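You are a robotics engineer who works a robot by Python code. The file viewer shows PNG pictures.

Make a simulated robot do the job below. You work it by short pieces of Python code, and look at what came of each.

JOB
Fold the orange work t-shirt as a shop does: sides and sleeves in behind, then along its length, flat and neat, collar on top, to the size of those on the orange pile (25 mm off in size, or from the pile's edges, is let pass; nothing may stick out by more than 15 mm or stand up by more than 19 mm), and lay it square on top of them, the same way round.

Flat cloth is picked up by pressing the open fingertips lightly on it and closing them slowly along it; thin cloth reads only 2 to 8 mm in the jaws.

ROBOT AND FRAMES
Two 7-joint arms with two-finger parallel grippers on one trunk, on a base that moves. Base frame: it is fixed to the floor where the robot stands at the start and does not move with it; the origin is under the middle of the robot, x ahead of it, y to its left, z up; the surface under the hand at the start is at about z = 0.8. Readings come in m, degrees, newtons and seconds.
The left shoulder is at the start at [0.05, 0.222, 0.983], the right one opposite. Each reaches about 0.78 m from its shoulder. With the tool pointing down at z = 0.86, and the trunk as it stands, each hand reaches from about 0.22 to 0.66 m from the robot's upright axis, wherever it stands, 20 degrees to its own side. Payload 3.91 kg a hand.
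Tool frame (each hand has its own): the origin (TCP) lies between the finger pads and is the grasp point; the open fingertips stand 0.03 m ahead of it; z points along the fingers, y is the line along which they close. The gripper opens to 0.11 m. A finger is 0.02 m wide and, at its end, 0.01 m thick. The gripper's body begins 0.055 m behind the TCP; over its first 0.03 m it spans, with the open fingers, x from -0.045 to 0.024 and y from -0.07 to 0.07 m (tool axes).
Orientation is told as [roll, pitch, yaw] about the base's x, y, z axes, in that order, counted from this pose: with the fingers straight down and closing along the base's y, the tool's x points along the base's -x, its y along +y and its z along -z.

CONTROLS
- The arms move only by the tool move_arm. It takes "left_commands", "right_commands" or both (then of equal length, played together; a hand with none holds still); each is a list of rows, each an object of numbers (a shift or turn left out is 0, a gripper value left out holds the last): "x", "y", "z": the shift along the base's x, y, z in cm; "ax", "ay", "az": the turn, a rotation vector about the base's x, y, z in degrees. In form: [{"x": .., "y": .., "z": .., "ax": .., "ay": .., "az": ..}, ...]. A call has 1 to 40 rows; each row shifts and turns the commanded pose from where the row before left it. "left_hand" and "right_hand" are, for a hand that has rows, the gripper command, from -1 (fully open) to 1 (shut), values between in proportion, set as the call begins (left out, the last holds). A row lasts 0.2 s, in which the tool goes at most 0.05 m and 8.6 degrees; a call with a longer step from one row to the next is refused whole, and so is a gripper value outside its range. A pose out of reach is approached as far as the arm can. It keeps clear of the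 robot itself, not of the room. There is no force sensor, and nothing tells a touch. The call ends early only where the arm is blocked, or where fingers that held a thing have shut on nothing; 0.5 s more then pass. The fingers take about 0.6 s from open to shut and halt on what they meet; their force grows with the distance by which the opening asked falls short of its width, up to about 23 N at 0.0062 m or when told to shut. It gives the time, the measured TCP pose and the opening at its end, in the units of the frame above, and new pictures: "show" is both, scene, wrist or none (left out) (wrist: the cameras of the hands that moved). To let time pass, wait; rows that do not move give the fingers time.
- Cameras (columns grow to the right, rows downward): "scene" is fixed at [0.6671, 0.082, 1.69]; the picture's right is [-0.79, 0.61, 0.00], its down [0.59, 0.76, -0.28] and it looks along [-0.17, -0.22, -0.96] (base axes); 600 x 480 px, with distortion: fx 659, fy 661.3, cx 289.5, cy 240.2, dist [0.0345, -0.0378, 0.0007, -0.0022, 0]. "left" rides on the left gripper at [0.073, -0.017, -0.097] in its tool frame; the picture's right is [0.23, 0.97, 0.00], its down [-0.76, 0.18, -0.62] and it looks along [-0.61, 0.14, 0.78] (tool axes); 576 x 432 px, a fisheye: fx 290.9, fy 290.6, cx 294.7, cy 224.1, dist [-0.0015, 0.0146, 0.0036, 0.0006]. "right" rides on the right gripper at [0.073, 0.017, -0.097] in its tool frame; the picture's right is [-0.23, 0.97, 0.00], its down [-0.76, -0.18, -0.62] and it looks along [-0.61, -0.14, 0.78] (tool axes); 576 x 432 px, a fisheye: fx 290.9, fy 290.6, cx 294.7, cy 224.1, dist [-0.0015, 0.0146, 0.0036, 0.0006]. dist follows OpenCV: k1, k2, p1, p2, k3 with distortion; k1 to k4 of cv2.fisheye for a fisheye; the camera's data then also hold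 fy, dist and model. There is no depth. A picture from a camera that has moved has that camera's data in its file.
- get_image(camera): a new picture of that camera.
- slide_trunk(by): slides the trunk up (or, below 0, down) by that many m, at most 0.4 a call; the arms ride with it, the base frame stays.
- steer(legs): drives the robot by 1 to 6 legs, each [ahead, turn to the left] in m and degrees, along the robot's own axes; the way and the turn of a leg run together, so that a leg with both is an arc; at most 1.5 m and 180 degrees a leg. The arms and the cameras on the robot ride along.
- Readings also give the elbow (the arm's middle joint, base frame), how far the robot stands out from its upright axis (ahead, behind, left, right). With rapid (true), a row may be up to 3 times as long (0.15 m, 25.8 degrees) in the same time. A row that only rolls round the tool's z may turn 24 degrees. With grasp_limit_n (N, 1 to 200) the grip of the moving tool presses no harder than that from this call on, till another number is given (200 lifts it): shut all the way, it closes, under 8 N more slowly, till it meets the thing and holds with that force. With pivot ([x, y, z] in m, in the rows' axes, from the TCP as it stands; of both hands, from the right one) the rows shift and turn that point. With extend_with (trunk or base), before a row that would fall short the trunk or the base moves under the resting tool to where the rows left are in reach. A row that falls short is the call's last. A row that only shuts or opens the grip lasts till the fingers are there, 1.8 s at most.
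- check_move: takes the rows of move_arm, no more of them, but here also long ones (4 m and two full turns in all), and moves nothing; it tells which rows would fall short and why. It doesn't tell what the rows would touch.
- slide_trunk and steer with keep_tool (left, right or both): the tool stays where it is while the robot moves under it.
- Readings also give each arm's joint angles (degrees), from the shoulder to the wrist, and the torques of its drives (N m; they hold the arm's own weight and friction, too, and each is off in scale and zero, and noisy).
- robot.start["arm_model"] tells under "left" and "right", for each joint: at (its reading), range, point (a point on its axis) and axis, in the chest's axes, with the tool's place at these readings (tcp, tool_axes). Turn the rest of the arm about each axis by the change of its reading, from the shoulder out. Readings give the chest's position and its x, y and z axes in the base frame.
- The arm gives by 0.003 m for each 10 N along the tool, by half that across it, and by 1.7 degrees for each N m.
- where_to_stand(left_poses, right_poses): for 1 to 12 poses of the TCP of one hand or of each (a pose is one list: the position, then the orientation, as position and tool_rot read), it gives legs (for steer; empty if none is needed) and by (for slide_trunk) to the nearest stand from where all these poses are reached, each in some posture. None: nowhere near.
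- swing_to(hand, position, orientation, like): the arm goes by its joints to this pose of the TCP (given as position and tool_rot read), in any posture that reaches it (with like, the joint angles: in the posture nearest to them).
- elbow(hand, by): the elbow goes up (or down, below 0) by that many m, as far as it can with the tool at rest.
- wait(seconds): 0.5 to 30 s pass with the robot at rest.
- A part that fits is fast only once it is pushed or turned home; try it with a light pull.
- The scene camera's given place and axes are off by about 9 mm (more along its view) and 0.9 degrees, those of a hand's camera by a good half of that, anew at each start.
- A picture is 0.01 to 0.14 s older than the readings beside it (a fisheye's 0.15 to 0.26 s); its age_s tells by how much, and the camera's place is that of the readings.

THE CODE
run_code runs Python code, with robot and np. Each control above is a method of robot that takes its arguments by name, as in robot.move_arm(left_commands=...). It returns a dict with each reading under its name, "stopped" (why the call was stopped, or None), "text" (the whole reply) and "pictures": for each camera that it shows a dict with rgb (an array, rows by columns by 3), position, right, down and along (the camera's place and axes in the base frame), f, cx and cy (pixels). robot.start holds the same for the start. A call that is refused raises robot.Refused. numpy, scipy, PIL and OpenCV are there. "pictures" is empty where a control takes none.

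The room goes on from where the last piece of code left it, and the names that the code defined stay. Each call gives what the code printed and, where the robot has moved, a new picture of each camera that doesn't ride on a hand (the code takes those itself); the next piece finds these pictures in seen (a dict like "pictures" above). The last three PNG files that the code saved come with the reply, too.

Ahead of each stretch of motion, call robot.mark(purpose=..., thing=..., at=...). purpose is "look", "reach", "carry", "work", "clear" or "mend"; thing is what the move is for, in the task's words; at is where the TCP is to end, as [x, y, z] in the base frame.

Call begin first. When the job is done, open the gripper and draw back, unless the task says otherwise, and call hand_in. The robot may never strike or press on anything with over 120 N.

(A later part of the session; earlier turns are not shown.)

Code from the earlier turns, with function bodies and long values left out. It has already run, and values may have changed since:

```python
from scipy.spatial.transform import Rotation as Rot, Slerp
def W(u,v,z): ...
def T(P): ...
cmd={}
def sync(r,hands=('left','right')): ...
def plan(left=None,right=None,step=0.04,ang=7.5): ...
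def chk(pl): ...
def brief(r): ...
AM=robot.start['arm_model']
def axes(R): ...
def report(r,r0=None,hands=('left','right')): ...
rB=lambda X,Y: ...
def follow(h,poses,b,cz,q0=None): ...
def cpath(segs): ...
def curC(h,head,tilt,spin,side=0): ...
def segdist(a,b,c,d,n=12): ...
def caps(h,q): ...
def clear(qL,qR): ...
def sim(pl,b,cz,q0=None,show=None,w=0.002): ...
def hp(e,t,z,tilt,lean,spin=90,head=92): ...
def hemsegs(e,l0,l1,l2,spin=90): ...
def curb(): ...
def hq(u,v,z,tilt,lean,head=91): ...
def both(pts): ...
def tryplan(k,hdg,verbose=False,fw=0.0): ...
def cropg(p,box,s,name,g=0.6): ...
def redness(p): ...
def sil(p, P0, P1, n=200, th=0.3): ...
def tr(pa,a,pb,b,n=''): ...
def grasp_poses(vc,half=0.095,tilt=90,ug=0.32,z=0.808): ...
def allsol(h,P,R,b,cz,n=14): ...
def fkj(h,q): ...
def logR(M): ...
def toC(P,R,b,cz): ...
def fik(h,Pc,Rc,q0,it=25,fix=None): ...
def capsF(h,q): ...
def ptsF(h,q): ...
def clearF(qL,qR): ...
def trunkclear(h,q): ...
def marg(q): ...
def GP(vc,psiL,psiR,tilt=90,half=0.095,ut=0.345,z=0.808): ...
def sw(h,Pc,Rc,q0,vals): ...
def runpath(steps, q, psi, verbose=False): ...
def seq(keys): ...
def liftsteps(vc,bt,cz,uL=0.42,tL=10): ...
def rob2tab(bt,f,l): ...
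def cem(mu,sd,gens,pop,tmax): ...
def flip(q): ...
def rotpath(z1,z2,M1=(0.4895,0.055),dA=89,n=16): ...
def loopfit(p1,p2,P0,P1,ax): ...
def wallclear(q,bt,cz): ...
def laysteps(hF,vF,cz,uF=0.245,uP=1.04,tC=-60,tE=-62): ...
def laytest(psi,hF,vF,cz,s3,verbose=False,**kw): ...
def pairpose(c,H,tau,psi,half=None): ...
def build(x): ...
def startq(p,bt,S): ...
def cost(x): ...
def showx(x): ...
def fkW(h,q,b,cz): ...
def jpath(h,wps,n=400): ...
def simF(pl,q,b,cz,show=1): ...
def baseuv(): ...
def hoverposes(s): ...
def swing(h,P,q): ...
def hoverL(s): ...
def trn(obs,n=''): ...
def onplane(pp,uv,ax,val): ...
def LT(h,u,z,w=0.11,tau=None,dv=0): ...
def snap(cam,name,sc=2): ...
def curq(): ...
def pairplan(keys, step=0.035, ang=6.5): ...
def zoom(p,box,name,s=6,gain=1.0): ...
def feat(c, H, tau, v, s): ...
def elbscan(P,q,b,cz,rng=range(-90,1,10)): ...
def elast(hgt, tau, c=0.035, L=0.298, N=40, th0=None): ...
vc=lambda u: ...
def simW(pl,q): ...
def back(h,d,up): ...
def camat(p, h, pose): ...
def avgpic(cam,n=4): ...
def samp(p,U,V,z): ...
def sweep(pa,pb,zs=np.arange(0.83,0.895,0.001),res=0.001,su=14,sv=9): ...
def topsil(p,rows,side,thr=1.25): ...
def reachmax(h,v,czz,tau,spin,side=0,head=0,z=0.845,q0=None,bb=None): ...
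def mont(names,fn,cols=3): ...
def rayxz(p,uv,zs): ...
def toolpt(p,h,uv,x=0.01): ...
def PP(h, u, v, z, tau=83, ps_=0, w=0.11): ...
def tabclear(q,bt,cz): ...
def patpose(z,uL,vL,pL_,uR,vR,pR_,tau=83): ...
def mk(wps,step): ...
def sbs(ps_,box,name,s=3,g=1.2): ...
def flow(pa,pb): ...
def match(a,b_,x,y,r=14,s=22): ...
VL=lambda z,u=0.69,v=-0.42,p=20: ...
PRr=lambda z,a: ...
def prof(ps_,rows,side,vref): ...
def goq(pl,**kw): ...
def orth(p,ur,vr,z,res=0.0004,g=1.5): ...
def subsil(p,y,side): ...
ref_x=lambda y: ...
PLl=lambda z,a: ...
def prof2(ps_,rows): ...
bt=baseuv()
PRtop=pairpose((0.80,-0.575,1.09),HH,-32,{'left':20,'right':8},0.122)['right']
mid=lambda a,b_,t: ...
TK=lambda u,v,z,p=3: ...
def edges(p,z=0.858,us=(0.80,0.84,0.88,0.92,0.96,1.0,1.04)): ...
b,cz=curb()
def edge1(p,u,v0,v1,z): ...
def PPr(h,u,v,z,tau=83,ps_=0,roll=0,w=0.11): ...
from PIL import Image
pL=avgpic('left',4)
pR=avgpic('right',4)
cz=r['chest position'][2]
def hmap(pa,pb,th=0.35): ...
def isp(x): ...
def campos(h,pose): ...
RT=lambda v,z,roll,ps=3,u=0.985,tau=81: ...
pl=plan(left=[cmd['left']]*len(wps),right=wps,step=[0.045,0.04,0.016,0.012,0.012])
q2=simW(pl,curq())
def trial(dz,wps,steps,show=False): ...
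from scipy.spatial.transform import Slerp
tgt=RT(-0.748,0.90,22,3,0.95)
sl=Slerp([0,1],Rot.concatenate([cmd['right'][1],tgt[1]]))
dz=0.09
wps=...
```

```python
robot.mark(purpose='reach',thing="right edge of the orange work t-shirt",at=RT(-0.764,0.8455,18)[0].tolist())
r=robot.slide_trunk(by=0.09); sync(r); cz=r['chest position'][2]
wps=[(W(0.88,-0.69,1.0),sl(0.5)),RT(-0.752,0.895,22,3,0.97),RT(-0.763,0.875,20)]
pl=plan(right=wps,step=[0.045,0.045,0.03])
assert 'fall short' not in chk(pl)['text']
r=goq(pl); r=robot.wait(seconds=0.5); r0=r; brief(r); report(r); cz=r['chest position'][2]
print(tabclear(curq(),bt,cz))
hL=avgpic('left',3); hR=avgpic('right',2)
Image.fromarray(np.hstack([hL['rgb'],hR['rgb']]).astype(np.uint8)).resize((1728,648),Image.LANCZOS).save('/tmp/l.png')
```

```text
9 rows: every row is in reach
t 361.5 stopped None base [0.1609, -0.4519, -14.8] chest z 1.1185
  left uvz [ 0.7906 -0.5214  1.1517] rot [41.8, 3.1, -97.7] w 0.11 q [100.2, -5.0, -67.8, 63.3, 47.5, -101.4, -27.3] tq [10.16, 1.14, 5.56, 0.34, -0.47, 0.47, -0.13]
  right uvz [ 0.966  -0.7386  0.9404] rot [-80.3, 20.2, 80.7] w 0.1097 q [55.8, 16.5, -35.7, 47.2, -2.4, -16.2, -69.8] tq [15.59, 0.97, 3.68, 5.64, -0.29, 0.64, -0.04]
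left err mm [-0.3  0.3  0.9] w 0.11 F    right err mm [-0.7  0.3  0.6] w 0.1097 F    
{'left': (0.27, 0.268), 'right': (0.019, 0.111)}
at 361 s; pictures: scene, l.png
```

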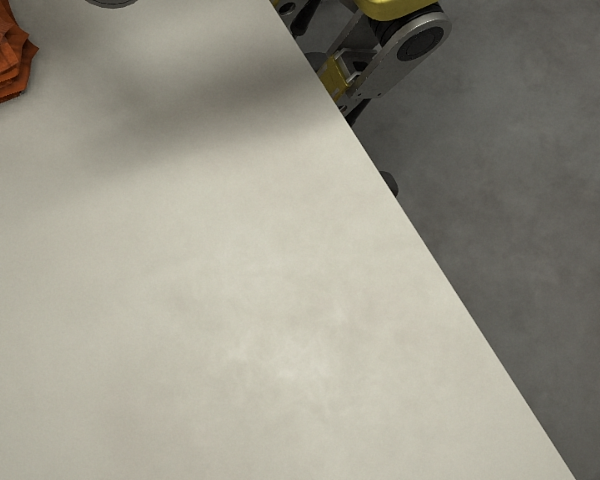

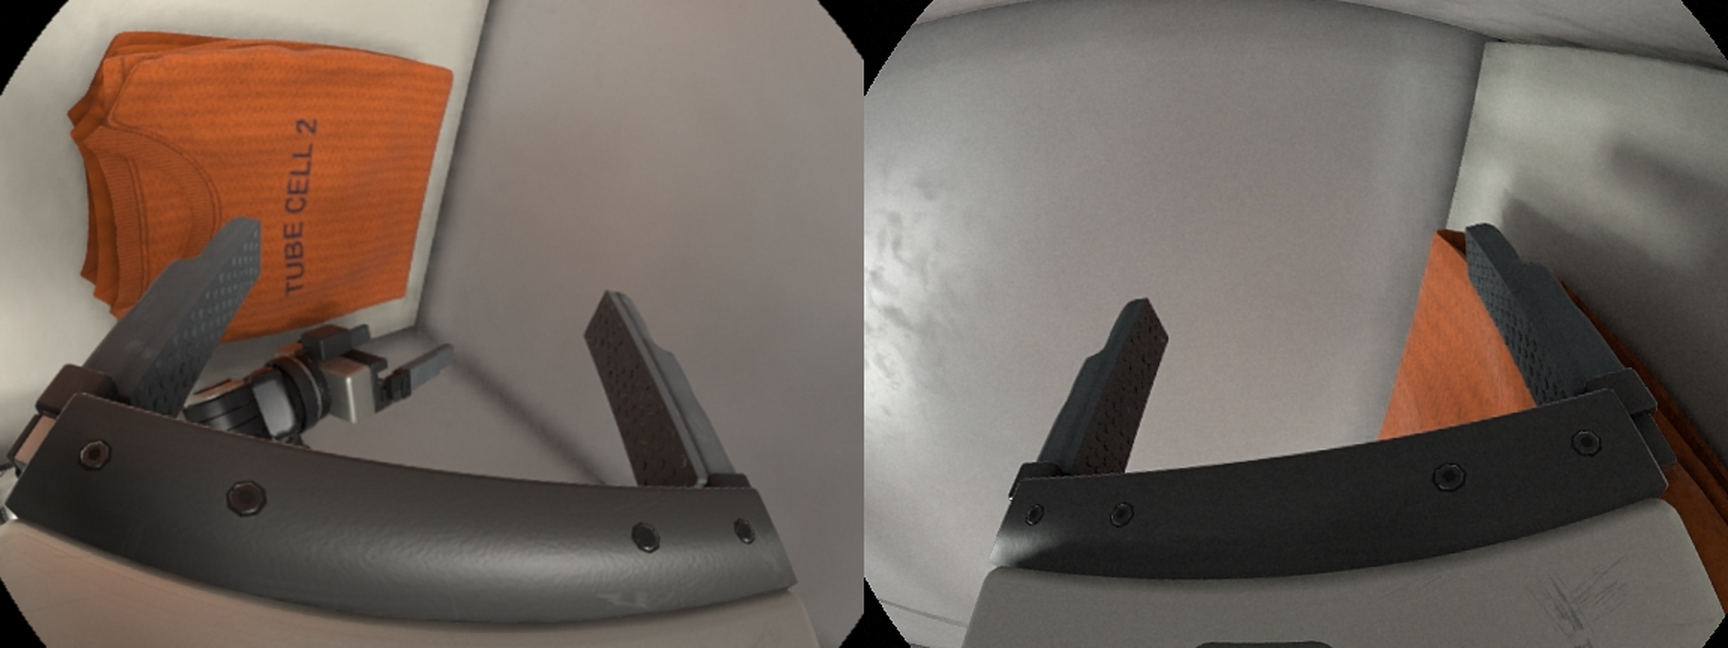

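```python
robot.mark(purpose='work',thing="right edge of the orange work t-shirt",at=RT(-0.731,0.8445,5,4)[0].tolist())
pl=plan(right=[RT(-0.765,0.8455,18)],step=0.016)
r=goq(pl); r=robot.wait(seconds=0.5); report(r,r0,('right',)); r0=r
dL=avgpic('left',2); dR=avgpic('right',2)
pl=plan(right=[RT(-0.750,0.8445,9),RT(-0.731,0.8445,5,4)],step=0.011)
assert 'fall short' not in chk(pl)['text']
r=goq(pl); r=robot.wait(seconds=0.5); report(r,r0,('right',))
iL=avgpic('left',2); iR=avgpic('right',2)
Image.fromarray(np.vstack([np.hstack([dL['rgb'],dR['rgb']]),np.hstack([iL['rgb'],iR['rgb']])]).astype(np.uint8)).resize((1440,1080),Image.LANCZOS).save('/tmp/l.png')
```

```text
right err mm [-0.1  0.3  1.5] w 0.1097 F [-0.3 -0.6  0.6]   
4 rows: every row is in reach
right err mm [-0.4 -0.7  1.4] w 0.1097 F [ 4.  -1.3 -1.1]
at 365 s; pictures: scene, l.png
```

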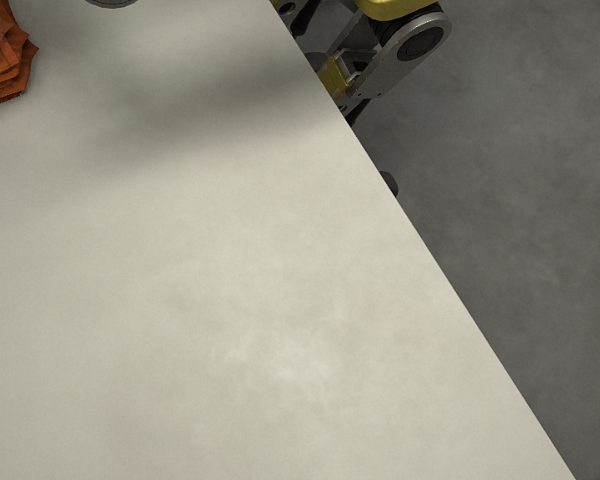

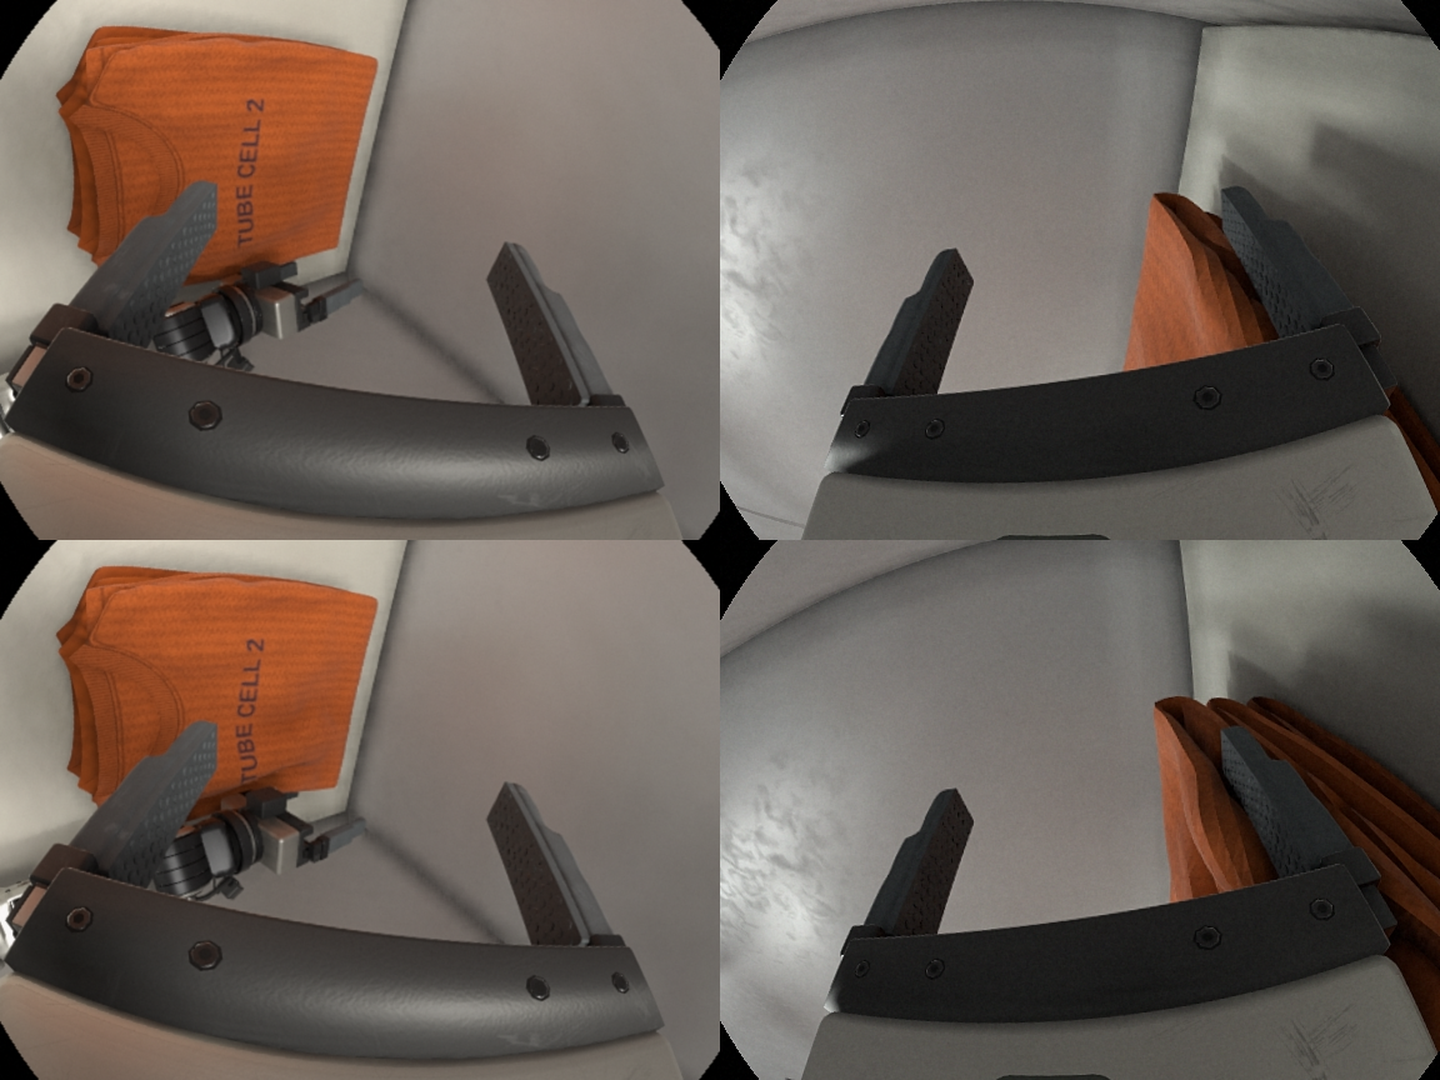

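```python
iR=avgpic('right',6); iL=avgpic('left',4)
def zc(p,x0,y0,x1,y1,s,g=1.0,gam=0.7):
    I=np.clip((p['rgb'][y0:y1,x0:x1]/255*g)**gam*255,0,255).astype(np.uint8)
    return np.array(Image.fromarray(I).resize(((x1-x0)*s,(y1-y0)*s),Image.LANCZOS))
Image.fromarray(np.hstack([zc(dR,326,110,576,400,3,1.5),zc(iR,326,110,576,400,3,1.5)])).save('/tmp/r.png')
Image.fromarray(np.hstack([zc(hL,30,10,330,280,2,1.1,1),zc(iL,30,10,330,280,2,1.1,1)])).save('/tmp/l.png')
```

```text
at 368 s; pictures: r.png, l.png
```

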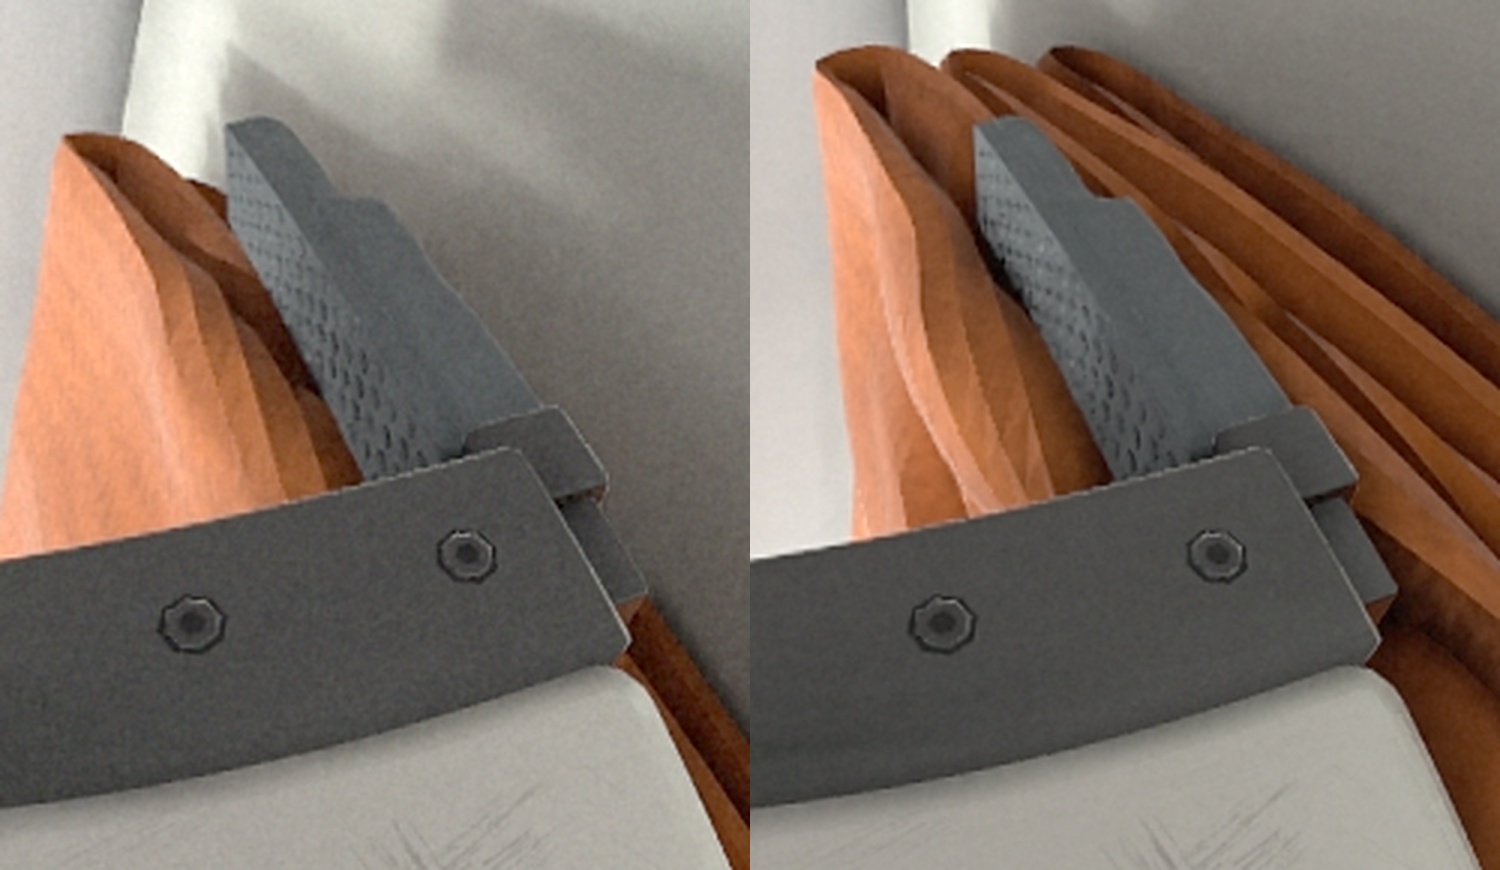

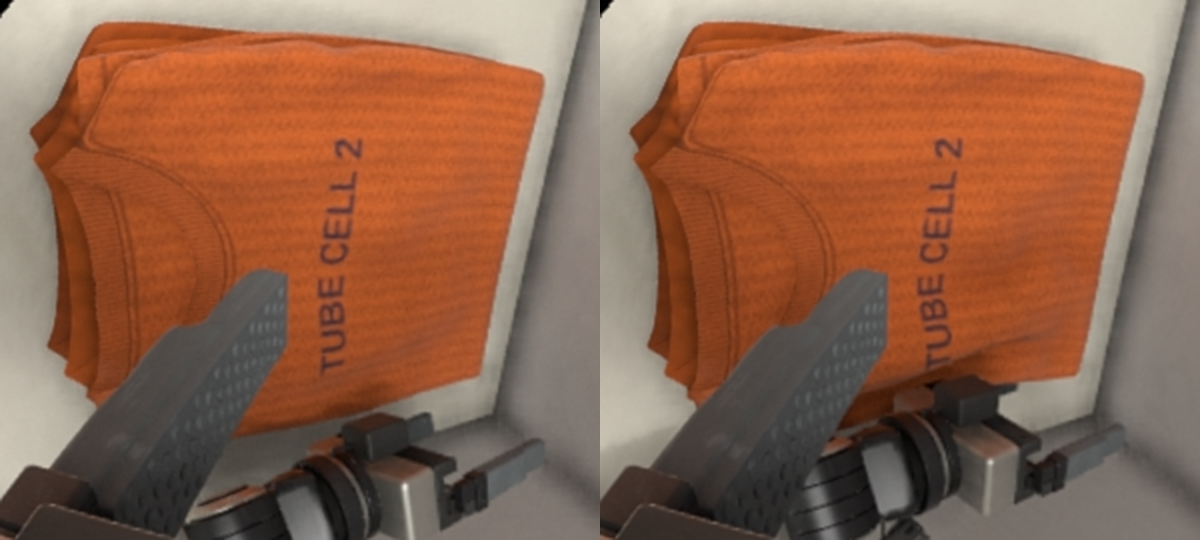

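```python
robot.mark(purpose='clear',thing="right edge of the orange work t-shirt",at=RT(-0.765,0.8455,18)[0].tolist())
pl=plan(right=[RT(-0.750,0.8445,9),RT(-0.765,0.8455,18)],step=0.012)
r=goq(pl); r=robot.wait(seconds=0.7); report(r,r0,('right',))
oL=avgpic('left',4); oR=avgpic('right',4)
Image.fromarray(np.hstack([zc(dR,326,110,576,400,3,1.5),zc(oR,326,110,576,400,3,1.5)])).save('/tmp/r.png')
Image.fromarray(np.hstack([zc(dL,30,10,330,280,2,1.1,1),zc(oL,30,10,330,280,2,1.1,1)])).save('/tmp/l.png')
```

```text
right err mm [-0.2 -0.4  1.6] w 0.1097 F [ 1.3 -0.5 -0.2]
at 370 s; pictures: scene, r.png, l.png
```

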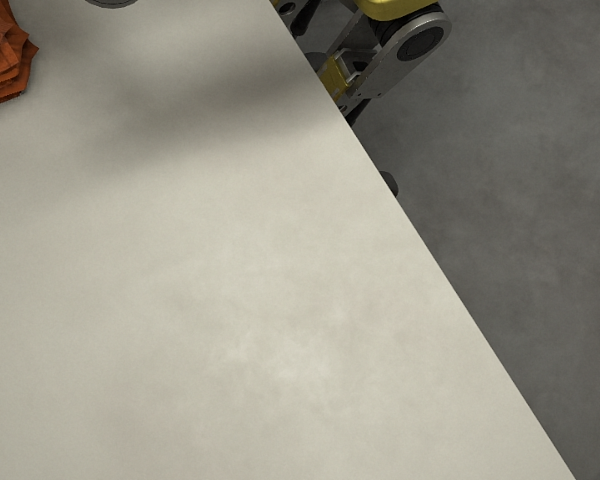

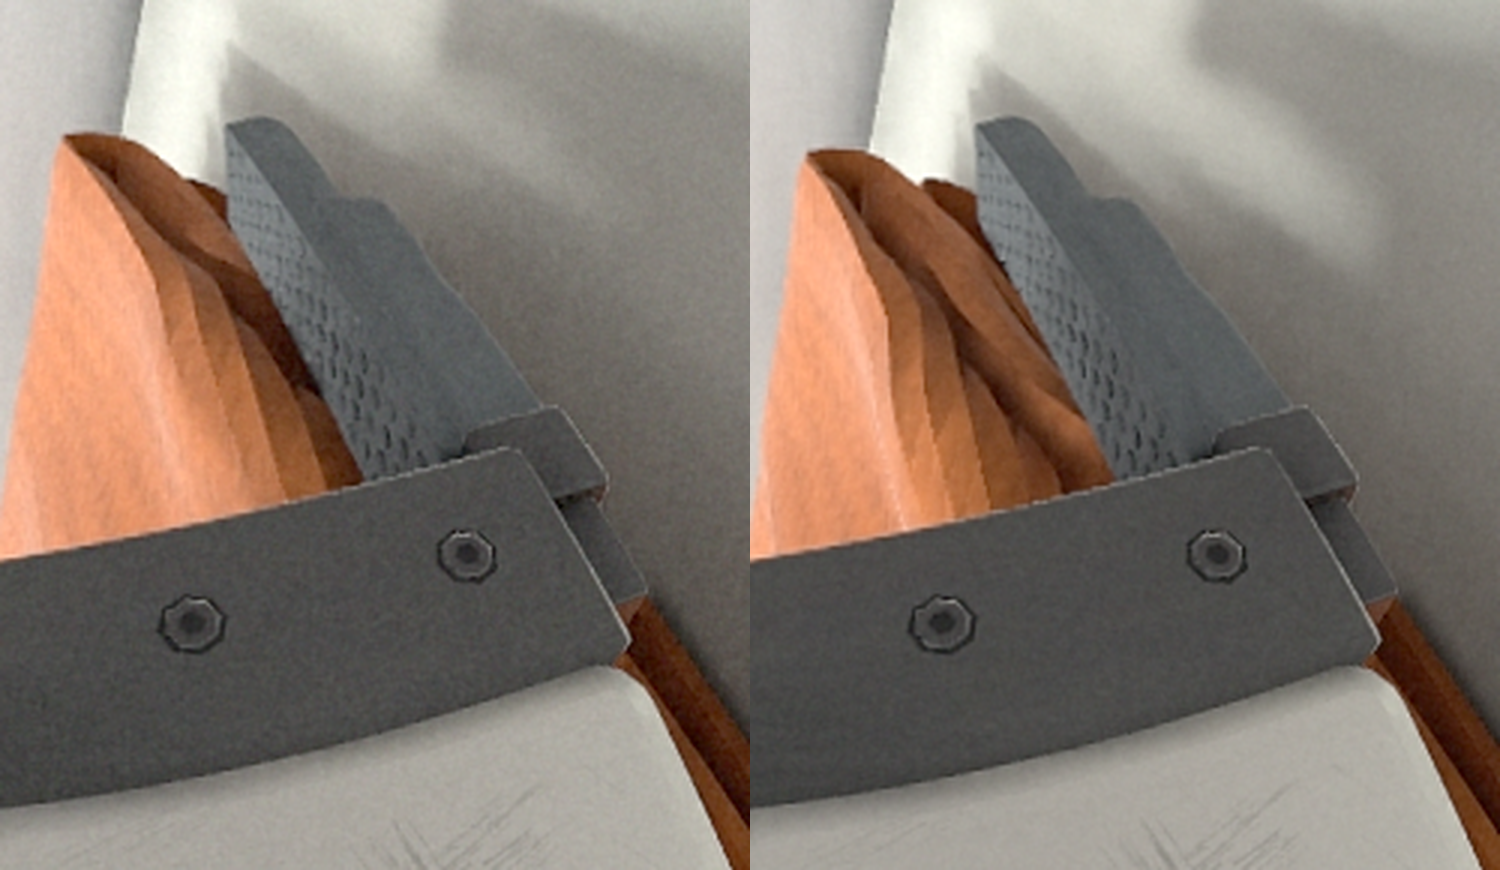

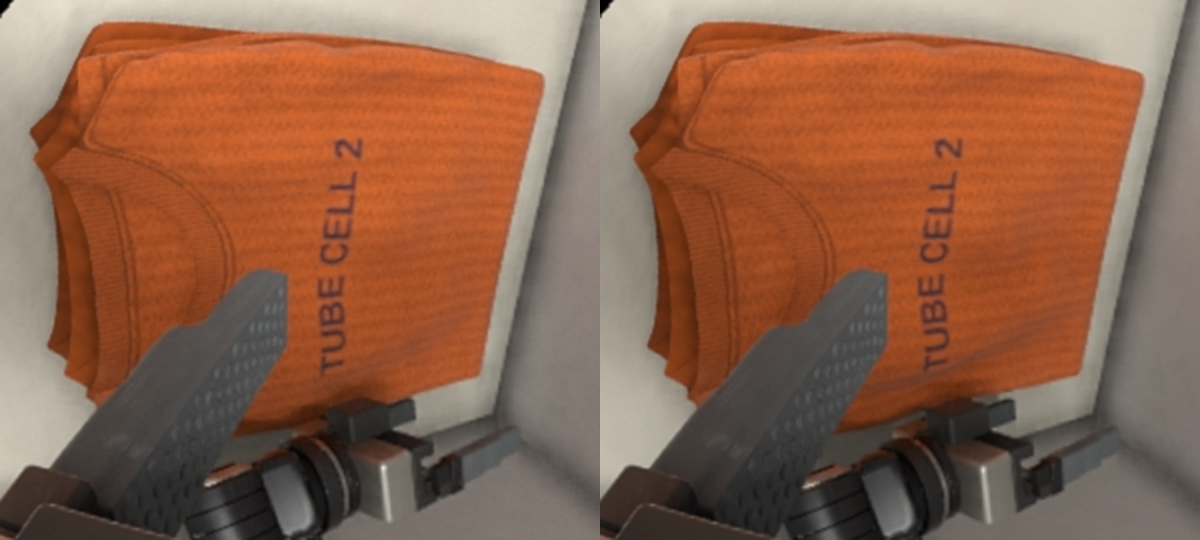

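```python
PR2=(PRtop[0]+(W(0.04,0.008,0)-W(0,0,0))+np.array([0,0,-0.02]),PRtop[1])
wps=[RT(-0.763,0.885,20),(W(0.90,-0.70,1.02),sl(0.55)),PR2]
o=trial(0,wps,[0.03,0.045,0.045]); print(o)
if min(x[0] for x in o)>0.017 and min(x[3] for x in o)>0.03:
    pl=plan(right=wps,step=[0.03,0.045,0.045])
    assert 'fall short' not in chk(pl)['text']
    robot.mark(purpose='clear',thing="orange work t-shirt",at=PR2[0].tolist())
    r=goq(pl); r=robot.wait(seconds=0.6); report(r); cz=r['chest position'][2]; print(tabclear(curq(),bt,cz))
    pL4=avgpic('left',5); pR4=avgpic('right',5)
    a=orth(pL4,(0.6812,1.1003),(-0.7803,-0.4002),0.853,0.0007,1.3)
    b_=orth(pR4,(0.6812,1.1003),(-0.7803,-0.4002),0.853,0.0007,1.3)
    Image.fromarray(np.hstack([a,b_])).save('/tmp/o.png')
    for u in np.arange(0.76,1.061,0.02):
        l=edge1(pL4,u,-0.425,-0.49,0.85); r_=edge1(pR4,u,-0.775,-0.705,0.85)
        print(round(u,2), round(l,4), round(r_,4), round(l-r_,4))
    print(T(np.array(pL4['position'])),T(np.array(pR4['position'])))
    Image.fromarray(hmap(pL4,pR4)).save('/tmp/h.png')
```

```text
[(0.021, 0.101, 0, 0.2, 45), (0.024, 0.117, 0, 0.186, 48), (0.031, 0.121, 0, 0.157, 59), (0.024, 0.127, 0, 0.125, 67), (0.021, 0.135, 0, 0.094, 72), (0.023, 0.145, 0, 0.066, 75), (0.025, 0.159, 0, 0.049, 77), (0.03, 0.174, 0, 0.04, 77), (0.036, 0.191, 0, 0.036, 76), (0.043, 0.209, 0, 0.035, 73)]
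10 rows: every row is in reach
left err mm [-0.3  0.3  1. ] w 0.11 F    right err mm [0.  0.2 1.6] w 0.1097 F    
{'left': (0.27, 0.269), 'right': (0.046, 0.209)}
0.76 -0.4445 -0.7339 0.2894
0.78 -0.4461 -0.7339 0.2877
0.8 -0.4483 -0.7336 0.2853
0.82 -0.4499 -0.7356 0.2857
0.84 -0.4505 -0.738 0.2875
0.86 -0.4499 -0.7391 0.2892
0.88 -0.4499 -0.7403 0.2904
0.9 -0.4499 -0.7406 0.2907
0.92 -0.4502 -0.7403 0.2901
0.94 -0.4502 -0.7412 0.291
0.96 -0.451 -0.7385 0.2875
0.98 -0.4515 -0.7368 0.2852
1.0 -0.4524 -0.738 0.2856
1.02 -0.4537 -0.7385 0.2848
1.04 -0.4545 -0.7391 0.2846
1.06 -0.4553 -0.7377 0.2823
[ 0.72046267 -0.45817995  1.21338733] [ 0.7563069  -0.74620303  1.16855615]
[33. 50. 60. 65. 88. 95.]
at 373 s; pictures: scene, o.png, h.png
```

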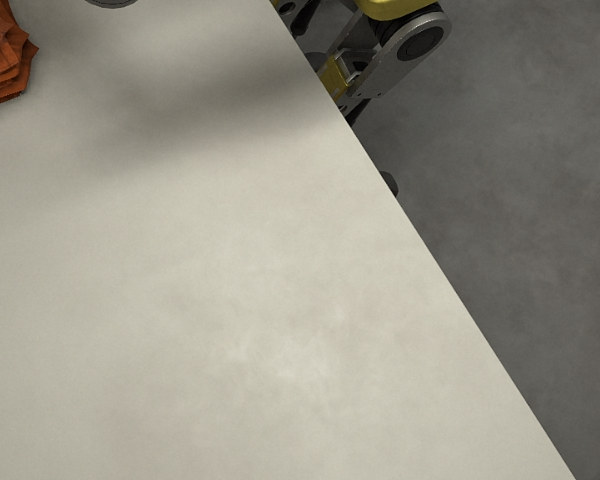

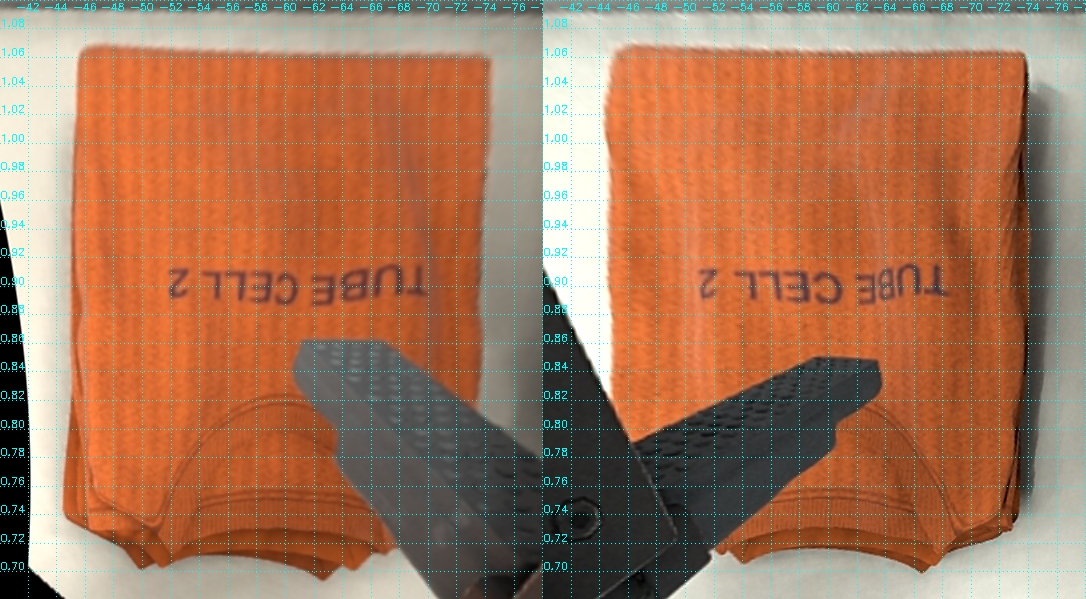

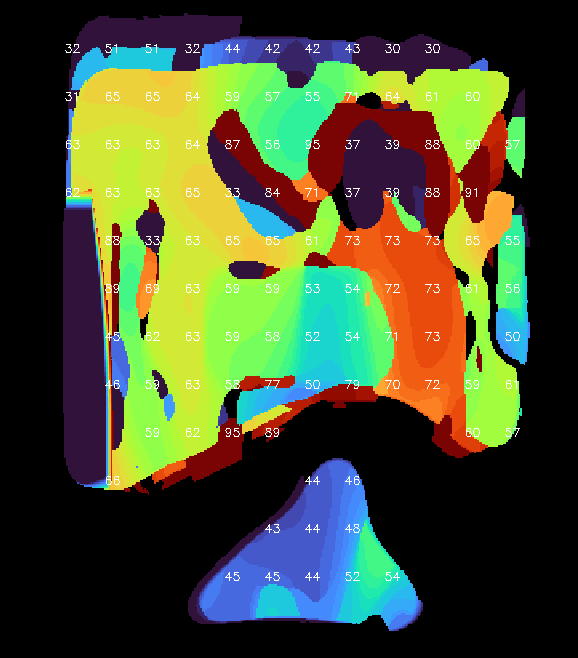

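```python
def rowprof(pa,pb,u0=0.903,du=0.016,vs=np.arange(-0.50,-0.72,-0.01),zs=np.arange(0.842,0.885,0.0005),dv=0.008):
    out=[]
    for v in vs:
        U,V=np.meshgrid(u0+np.arange(-du,du,0.0007),v+np.arange(-dv,dv,0.0007),indexing='ij'); best=(-2,0,0)
        for sl_ in np.arange(-0.6,0.61,0.15):
          for z in zs:
            Z=z+sl_*(V-v)
            a=samp(pa,U,V,Z)[...,0]; c=samp(pb,U,V,Z)[...,0]
            a=a-a.mean(0); c=c-c.mean(0); n=(a*c).sum()/np.sqrt((a*a).sum()*(c*c).sum()+1e-9)
            if n>best[0]: best=(n,z,sl_)
        out.append((round(v,3),round((best[1]-0.8)*1000,1),round(best[2],2),round(float(best[0]),2)))
    return out
A1=rowprof(pL,pR,vs=np.arange(-0.49,-0.70,-0.01)); A2=rowprof(pL4,pR4,vs=np.arange(-0.50,-0.71,-0.01))
for x,y in zip(A1,A2): print([float(t) for t in x],[float(t) for t in y])
a=orth(pL4,(0.8612,1.0803),(-0.7803,-0.5402),0.87,0.0004,1.3); b_=orth(pR4,(0.8612,1.0803),(-0.7803,-0.5402),0.87,0.0004,1.3)
Image.fromarray(np.hstack([a,b_])).save('/tmp/o.png')
Image.fromarray(np.hstack([zc(pL4,30,10,330,280,2,1.1,1),zc(pR4,230,40,530,310,2,1.3,1)])).save('/tmp/l.png')
```

```text
[-0.49, 57.5, 0.0, 0.63] [-0.5, 56.5, -0.15, 0.79]
[-0.5, 61.5, -0.3, 0.89] [-0.51, 60.0, -0.3, 0.86]
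[-0.51, 64.0, -0.15, 0.94] [-0.52, 63.5, -0.15, 0.97]
[-0.52, 64.0, 0.15, 0.96] [-0.53, 63.5, 0.15, 0.98]
[-0.53, 62.5, 0.15, 0.95] [-0.54, 61.5, 0.3, 0.97]
[-0.54, 61.0, 0.0, 0.92] [-0.55, 59.0, 0.0, 0.97]
[-0.55, 77.0, -0.3, 0.92] [-0.56, 76.5, -0.3, 0.94]
[-0.56, 60.5, -0.15, 0.8] [-0.57, 59.0, -0.15, 0.84]
[-0.57, 60.0, 0.15, 0.84] [-0.58, 58.0, 0.0, 0.9]
[-0.58, 57.5, 0.3, 0.8] [-0.59, 57.0, 0.15, 0.82]
[-0.59, 56.0, 0.3, 0.9] [-0.6, 54.0, 0.3, 0.88]
[-0.6, 53.5, 0.15, 0.84] [-0.61, 51.5, 0.15, 0.9]
[-0.61, 52.5, -0.15, 0.93] [-0.62, 50.5, -0.15, 0.84]
[-0.62, 54.5, -0.45, 0.96] [-0.63, 53.5, -0.6, 0.9]
[-0.63, 78.0, -0.3, 0.97] [-0.64, 60.5, -0.6, 0.87]
[-0.64, 62.5, -0.45, 0.98] [-0.65, 67.0, -0.6, 0.89]
[-0.65, 66.0, -0.15, 0.96] [-0.66, 71.5, -0.15, 0.88]
[-0.66, 67.0, -0.15, 0.98] [-0.67, 73.0, -0.15, 0.95]
[-0.67, 68.0, -0.15, 0.98] [-0.68, 73.0, 0.15, 0.95]
[-0.68, 68.0, 0.15, 0.98] [-0.69, 68.0, 0.6, 0.78]
[-0.69, 65.5, 0.3, 0.73] [-0.7, 85.0, 0.6, 0.59]
at 373 s; pictures: o.png, l.png
```

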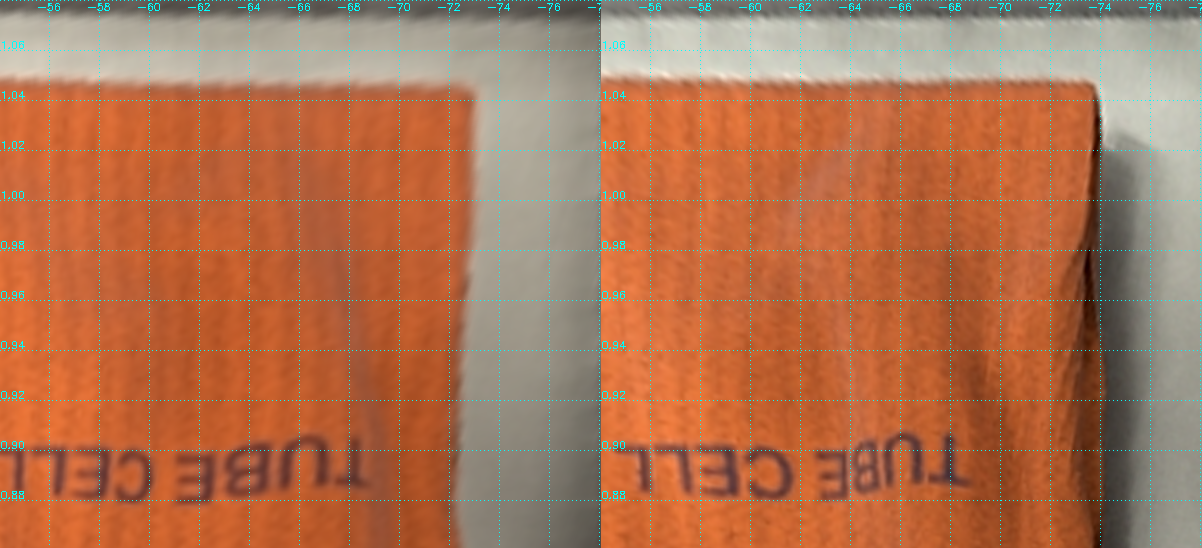

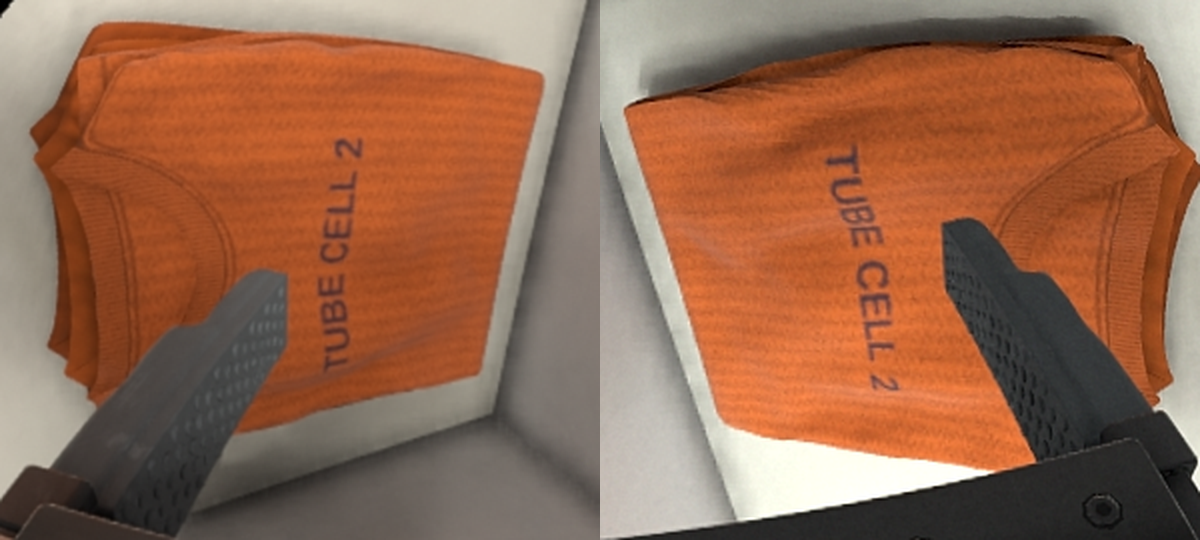

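```python
PT=lambda z,u=0.975,v=-0.657,ps=11:PPr('right',u,v,z,84,ps,0)
wps=[PT(0.895,0.965),PT(0.878),PT(0.848)]
o=trial(0,wps,[0.045,0.03,0.01]); print(o)
pl=plan(right=wps,step=[0.045,0.03,0.01]); chk(pl)
print([round(min(T(P_+axes(R_)@np.array([0,y,z]))[2] for y in (-0.07,0.07) for z in (0.03,-0.085)),3) for P_,R_ in pl['right']])
```

```text
Traceback (most recent call last):
  File "code265", line 4, in <module>
    o=trial(0,wps,[0.045,0.03,0.01]); print(o)
  File "code257", line 8, in trial
    q['right'],e=fik('right',*toC(*po,b,czz),q['right'],25)
                 ~~~^^^^^^^^^^^^^^^^^^^^^^^^^^^^^^^^^^^^^^^
  File "code123", line 22, in fik
    P,Rm,pts,J=fkj(h,q); e=np.r_[Pc-P,0.3*logR(Rc@Rm.T)]; n=np.linalg.norm(e)
               ~~~^^^^^
  File "code123", line 7, in fkj
    p=PT[h][i]; Rp=R@p; pts[i]=Rp+t; ax[i]=R@AX[h][i]
      ~~^^^
TypeError: 'function' object is not subscriptable
at 373 s; pictures: none, as the robot has not moved
```

```python
PT={h:np.array(AM[h]['point']) for h in AM}
PAT=lambda z,u=0.975,v=-0.657,ps=11:PPr('right',u,v,z,84,ps,0)
wps=[PAT(0.895,0.965),PAT(0.878),PAT(0.848)]
o=trial(0,wps,[0.045,0.03,0.01]); print(o)
pl=plan(right=wps,step=[0.045,0.03,0.01]); chk(pl)
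print([float(round(min(T(P_+axes(R_)@np.array([0,y,z]))[2] for y in (-0.07,0.07) for z in (0.03,-0.085)),3)) for P_,R_ in pl['right']])
```

```text
[(0.044, 0.184, 0, 0.028, 77), (0.042, 0.163, 0, 0.022, 79), (0.043, 0.144, 0, 0.022, 80), (0.047, 0.127, 0, 0.035, 78), (0.055, 0.113, 0, 0.059, 75), (0.068, 0.101, 0, 0.088, 69), (0.089, 0.092, 0, 0.112, 60), (0.1, 0.095, 0, 0.125, 54), (0.102, 0.093, 0, 0.133, 52), (0.105, 0.091, 0, 0.142, 51), (0.108, 0.081, 0, 0.151, 49)]
11 rows: every row is in reach
[1.0, 0.979, 0.959, 0.939, 0.922, 0.905, 0.89, 0.873, 0.863, 0.853, 0.843]
at 373 s; pictures: scene
```

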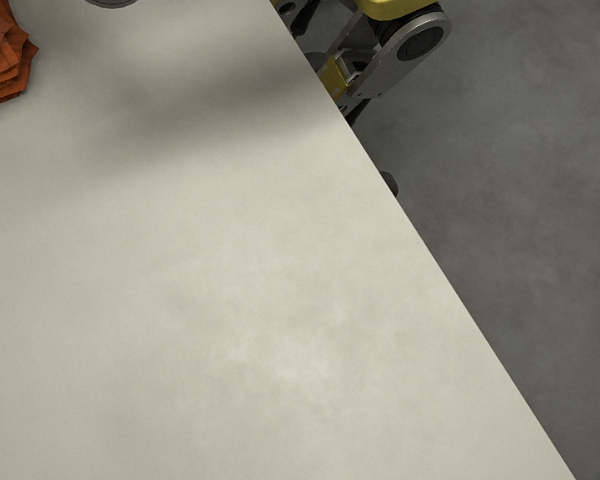

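```python
sl2=Slerp([0,1],Rot.concatenate([cmd['right'][1],PAT(0.9)[1]]))
mid_=(W(0.895,-0.69,1.02),sl2(0.5))
wps=[mid_,PAT(0.89,0.97),PAT(0.876),PAT(0.848)]
st=[0.045,0.045,0.02,0.01]
o=trial(0,wps,st); print(o)
assert min(x[0] for x in o)>0.02 and min(x[3] for x in o)>0.028
robot.mark(purpose='work',thing="ridge on the orange work t-shirt",at=PAT(0.848)[0].tolist())
pl=plan(right=wps,step=st); assert 'fall short' not in chk(pl)['text']
r=goq(pl); r=robot.wait(seconds=0.5); report(r); cz=r['chest position'][2]
iL=avgpic('left',2); iR=avgpic('right',2)
Image.fromarray(np.hstack([zc(iL,30,10,330,290,2,1.1,1),zc(iR,276,10,576,290,2,1.4,0.8)])).save('/tmp/l.png')
```

```text
[(0.042, 0.187, 0, 0.034, 76), (0.039, 0.169, 0, 0.034, 77), (0.038, 0.153, 0, 0.039, 77), (0.039, 0.138, 0, 0.05, 76), (0.047, 0.123, 0, 0.059, 75), (0.058, 0.11, 0, 0.078, 71), (0.074, 0.1, 0, 0.095, 66), (0.097, 0.093, 0, 0.115, 58), (0.103, 0.093, 0, 0.126, 53), (0.105, 0.091, 0, 0.135, 52), (0.108, 0.09, 0, 0.143, 51), (0.11, 0.081, 0, 0.151, 49)]
12 rows: every row is in reach
left err mm [-0.8  0.5  1.2] w 0.11 F    right err mm [0.2 0.1 4.5] w 0.1087 F
at 376 s; pictures: scene, l.png
```

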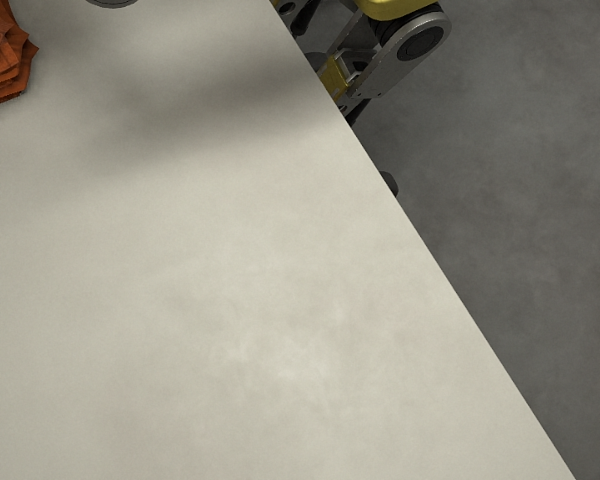

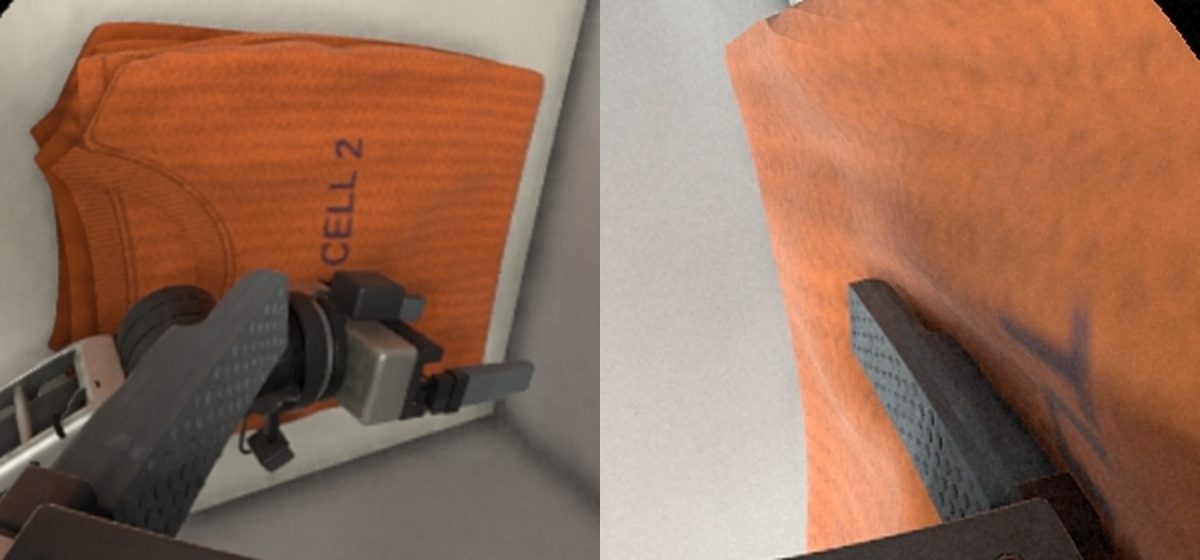

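```python
robot.mark(purpose='clear',thing="orange work t-shirt",at=PR2[0].tolist())
wps=[PAT(0.876),PAT(0.895,0.965),mid_,PR2]; st=[0.014,0.03,0.045,0.045]
o=trial(0,wps,st)
assert min(x[0] for x in o)>0.02 and min(x[3] for x in o)>0.028
pl=plan(right=wps,step=st); assert 'fall short' not in chk(pl)['text']
r=goq(pl); r=robot.wait(seconds=0.6); report(r); cz=r['chest position'][2]; print(tabclear(curq(),bt,cz))
def survey():
    pa=avgpic('left',5); pb=avgpic('right',5)
    a=orth(pa,(0.6812,1.1003),(-0.7803,-0.4002),0.853,0.0007,1.3)
    b_=orth(pb,(0.6812,1.1003),(-0.7803,-0.4002),0.853,0.0007,1.3)
    Image.fromarray(np.hstack([a,b_])).save('/tmp/o.png')
    for u in np.arange(0.76,1.061,0.02):
        l=edge1(pa,u,-0.425,-0.49,0.85); r_=edge1(pb,u,-0.775,-0.705,0.85)
        print(round(u,2), round(l,4), round(r_,4), round(l-r_,4))
    Image.fromarray(hmap(pa,pb)).save('/tmp/h.png')
    print([(float(x[0]),float(x[1])) for x in rowprof(pa,pb,vs=np.arange(-0.50,-0.71,-0.01))])
    return pa,pb
pL5,pR5=survey()
```

```text
11 rows: every row is in reach
left err mm [-0.3  0.3  1. ] w 0.11 F    right err mm [ 0.4 -0.2  1.4] w 0.1097 F    
{'left': (0.27, 0.269), 'right': (0.046, 0.207)}
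0.76 -0.4445 -0.7336 0.2891
0.78 -0.4461 -0.7333 0.2872
0.8 -0.4483 -0.733 0.2847
0.82 -0.4499 -0.7353 0.2854
0.84 -0.4505 -0.7374 0.2869
0.86 -0.4499 -0.7388 0.2889
0.88 -0.4496 -0.7397 0.2901
0.9 -0.4499 -0.74 0.2901
0.92 -0.4499 -0.7397 0.2898
0.94 -0.4502 -0.7409 0.2907
0.96 -0.4507 -0.7385 0.2878
0.98 -0.4515 -0.7365 0.285
1.0 -0.4524 -0.7377 0.2853
1.02 -0.4537 -0.738 0.2842
1.04 -0.4542 -0.7388 0.2846
1.06 -0.4553 -0.7374 0.282
[33. 50. 60. 65. 88. 95.]
[(-0.5, 57.0), (-0.51, 60.5), (-0.52, 63.5), (-0.53, 64.0), (-0.54, 61.0), (-0.55, 59.0), (-0.56, 76.5), (-0.57, 77.5), (-0.58, 58.0), (-0.59, 61.0), (-0.6, 55.0), (-0.61, 52.5), (-0.62, 50.5), (-0.63, 52.0), (-0.64, 58.0), (-0.65, 63.5), (-0.66, 67.0), (-0.67, 69.5), (-0.68, 71.5), (-0.69, 69.5), (-0.7, 62.5)]
at 380 s; pictures: scene, o.png, h.png
```

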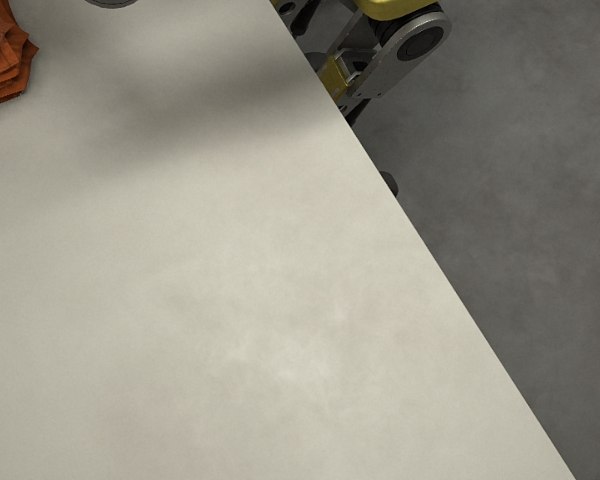

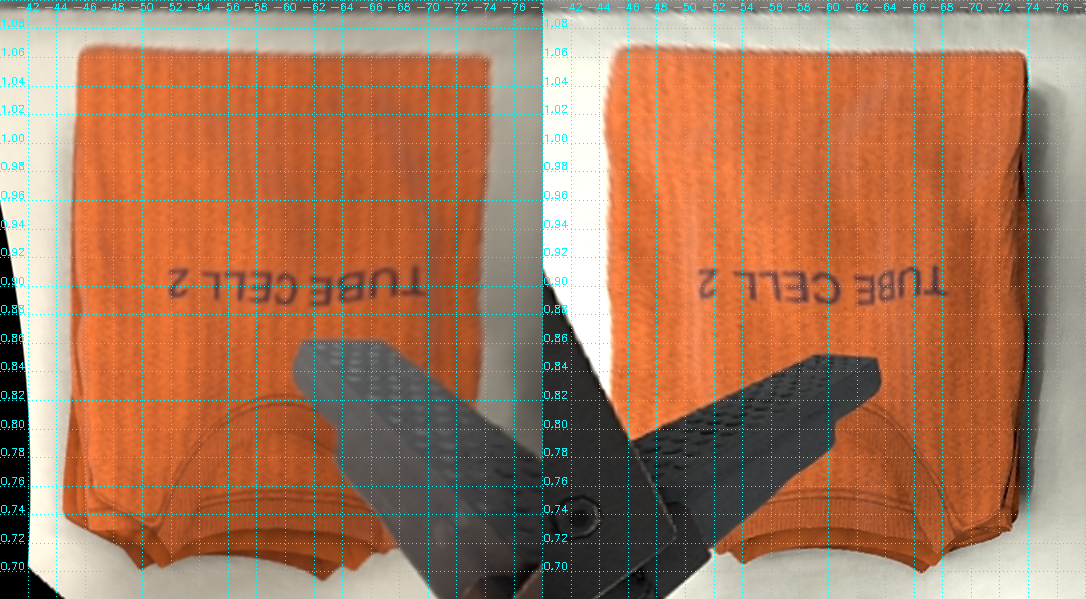

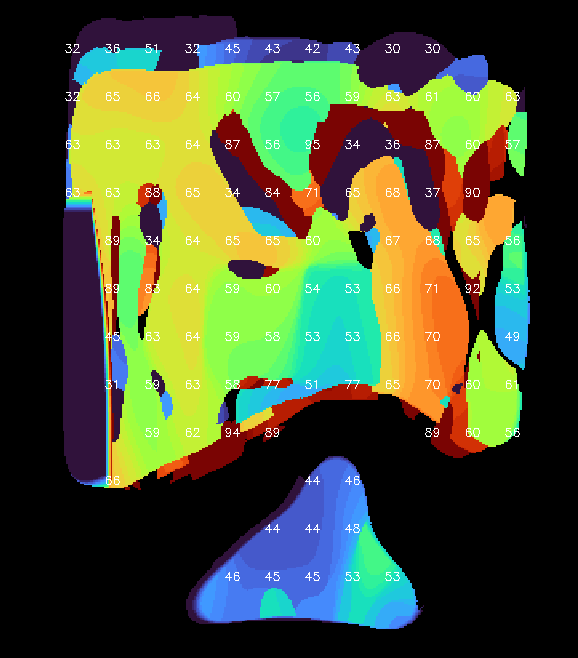

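```python
P2=lambda z,v,u=0.962:PPr('right',u,v,z,84,5,0)
sl2=Slerp([0,1],Rot.concatenate([cmd['right'][1],P2(0.9,-0.67)[1]]))
mid_=(W(0.89,-0.69,1.02),sl2(0.5))
wps=[mid_,P2(0.89,-0.671,0.957),P2(0.874,-0.671),P2(0.853,-0.676),P2(0.8525,-0.680)]
st=[0.045,0.045,0.02,0.011,0.005]
o=trial(0,wps,st)
assert min(x[0] for x in o)>0.02 and min(x[3] for x in o)>0.028
robot.mark(purpose='work',thing="ridge on the orange work t-shirt",at=P2(0.8525,-0.68)[0].tolist())
pl=plan(right=wps,step=st); assert 'fall short' not in chk(pl)['text']
r=goq(pl); r=robot.wait(seconds=0.5); report(r); cz=r['chest position'][2]
iL=avgpic('left',2); iR=avgpic('right',3)
Image.fromarray(np.hstack([zc(iL,30,10,330,290,2,1.1,1),zc(iR,276,10,576,290,2,1.4,0.8)])).save('/tmp/l.png')
print(T(np.array(iR['position'])))
Image.fromarray(orth(iR,(0.8612,1.0803),(-0.7803,-0.6402),0.848,0.0004,1.6)).save('/tmp/o.png')
```

```text
12 rows: every row is in reach
left err mm [-0.5  0.5  1.1] w 0.11 F    right err mm [-0.3  0.4  1.3] w 0.1092 F    
[ 0.83351265 -0.74150781  0.91570992]
at 383 s; pictures: scene, l.png, o.png
```

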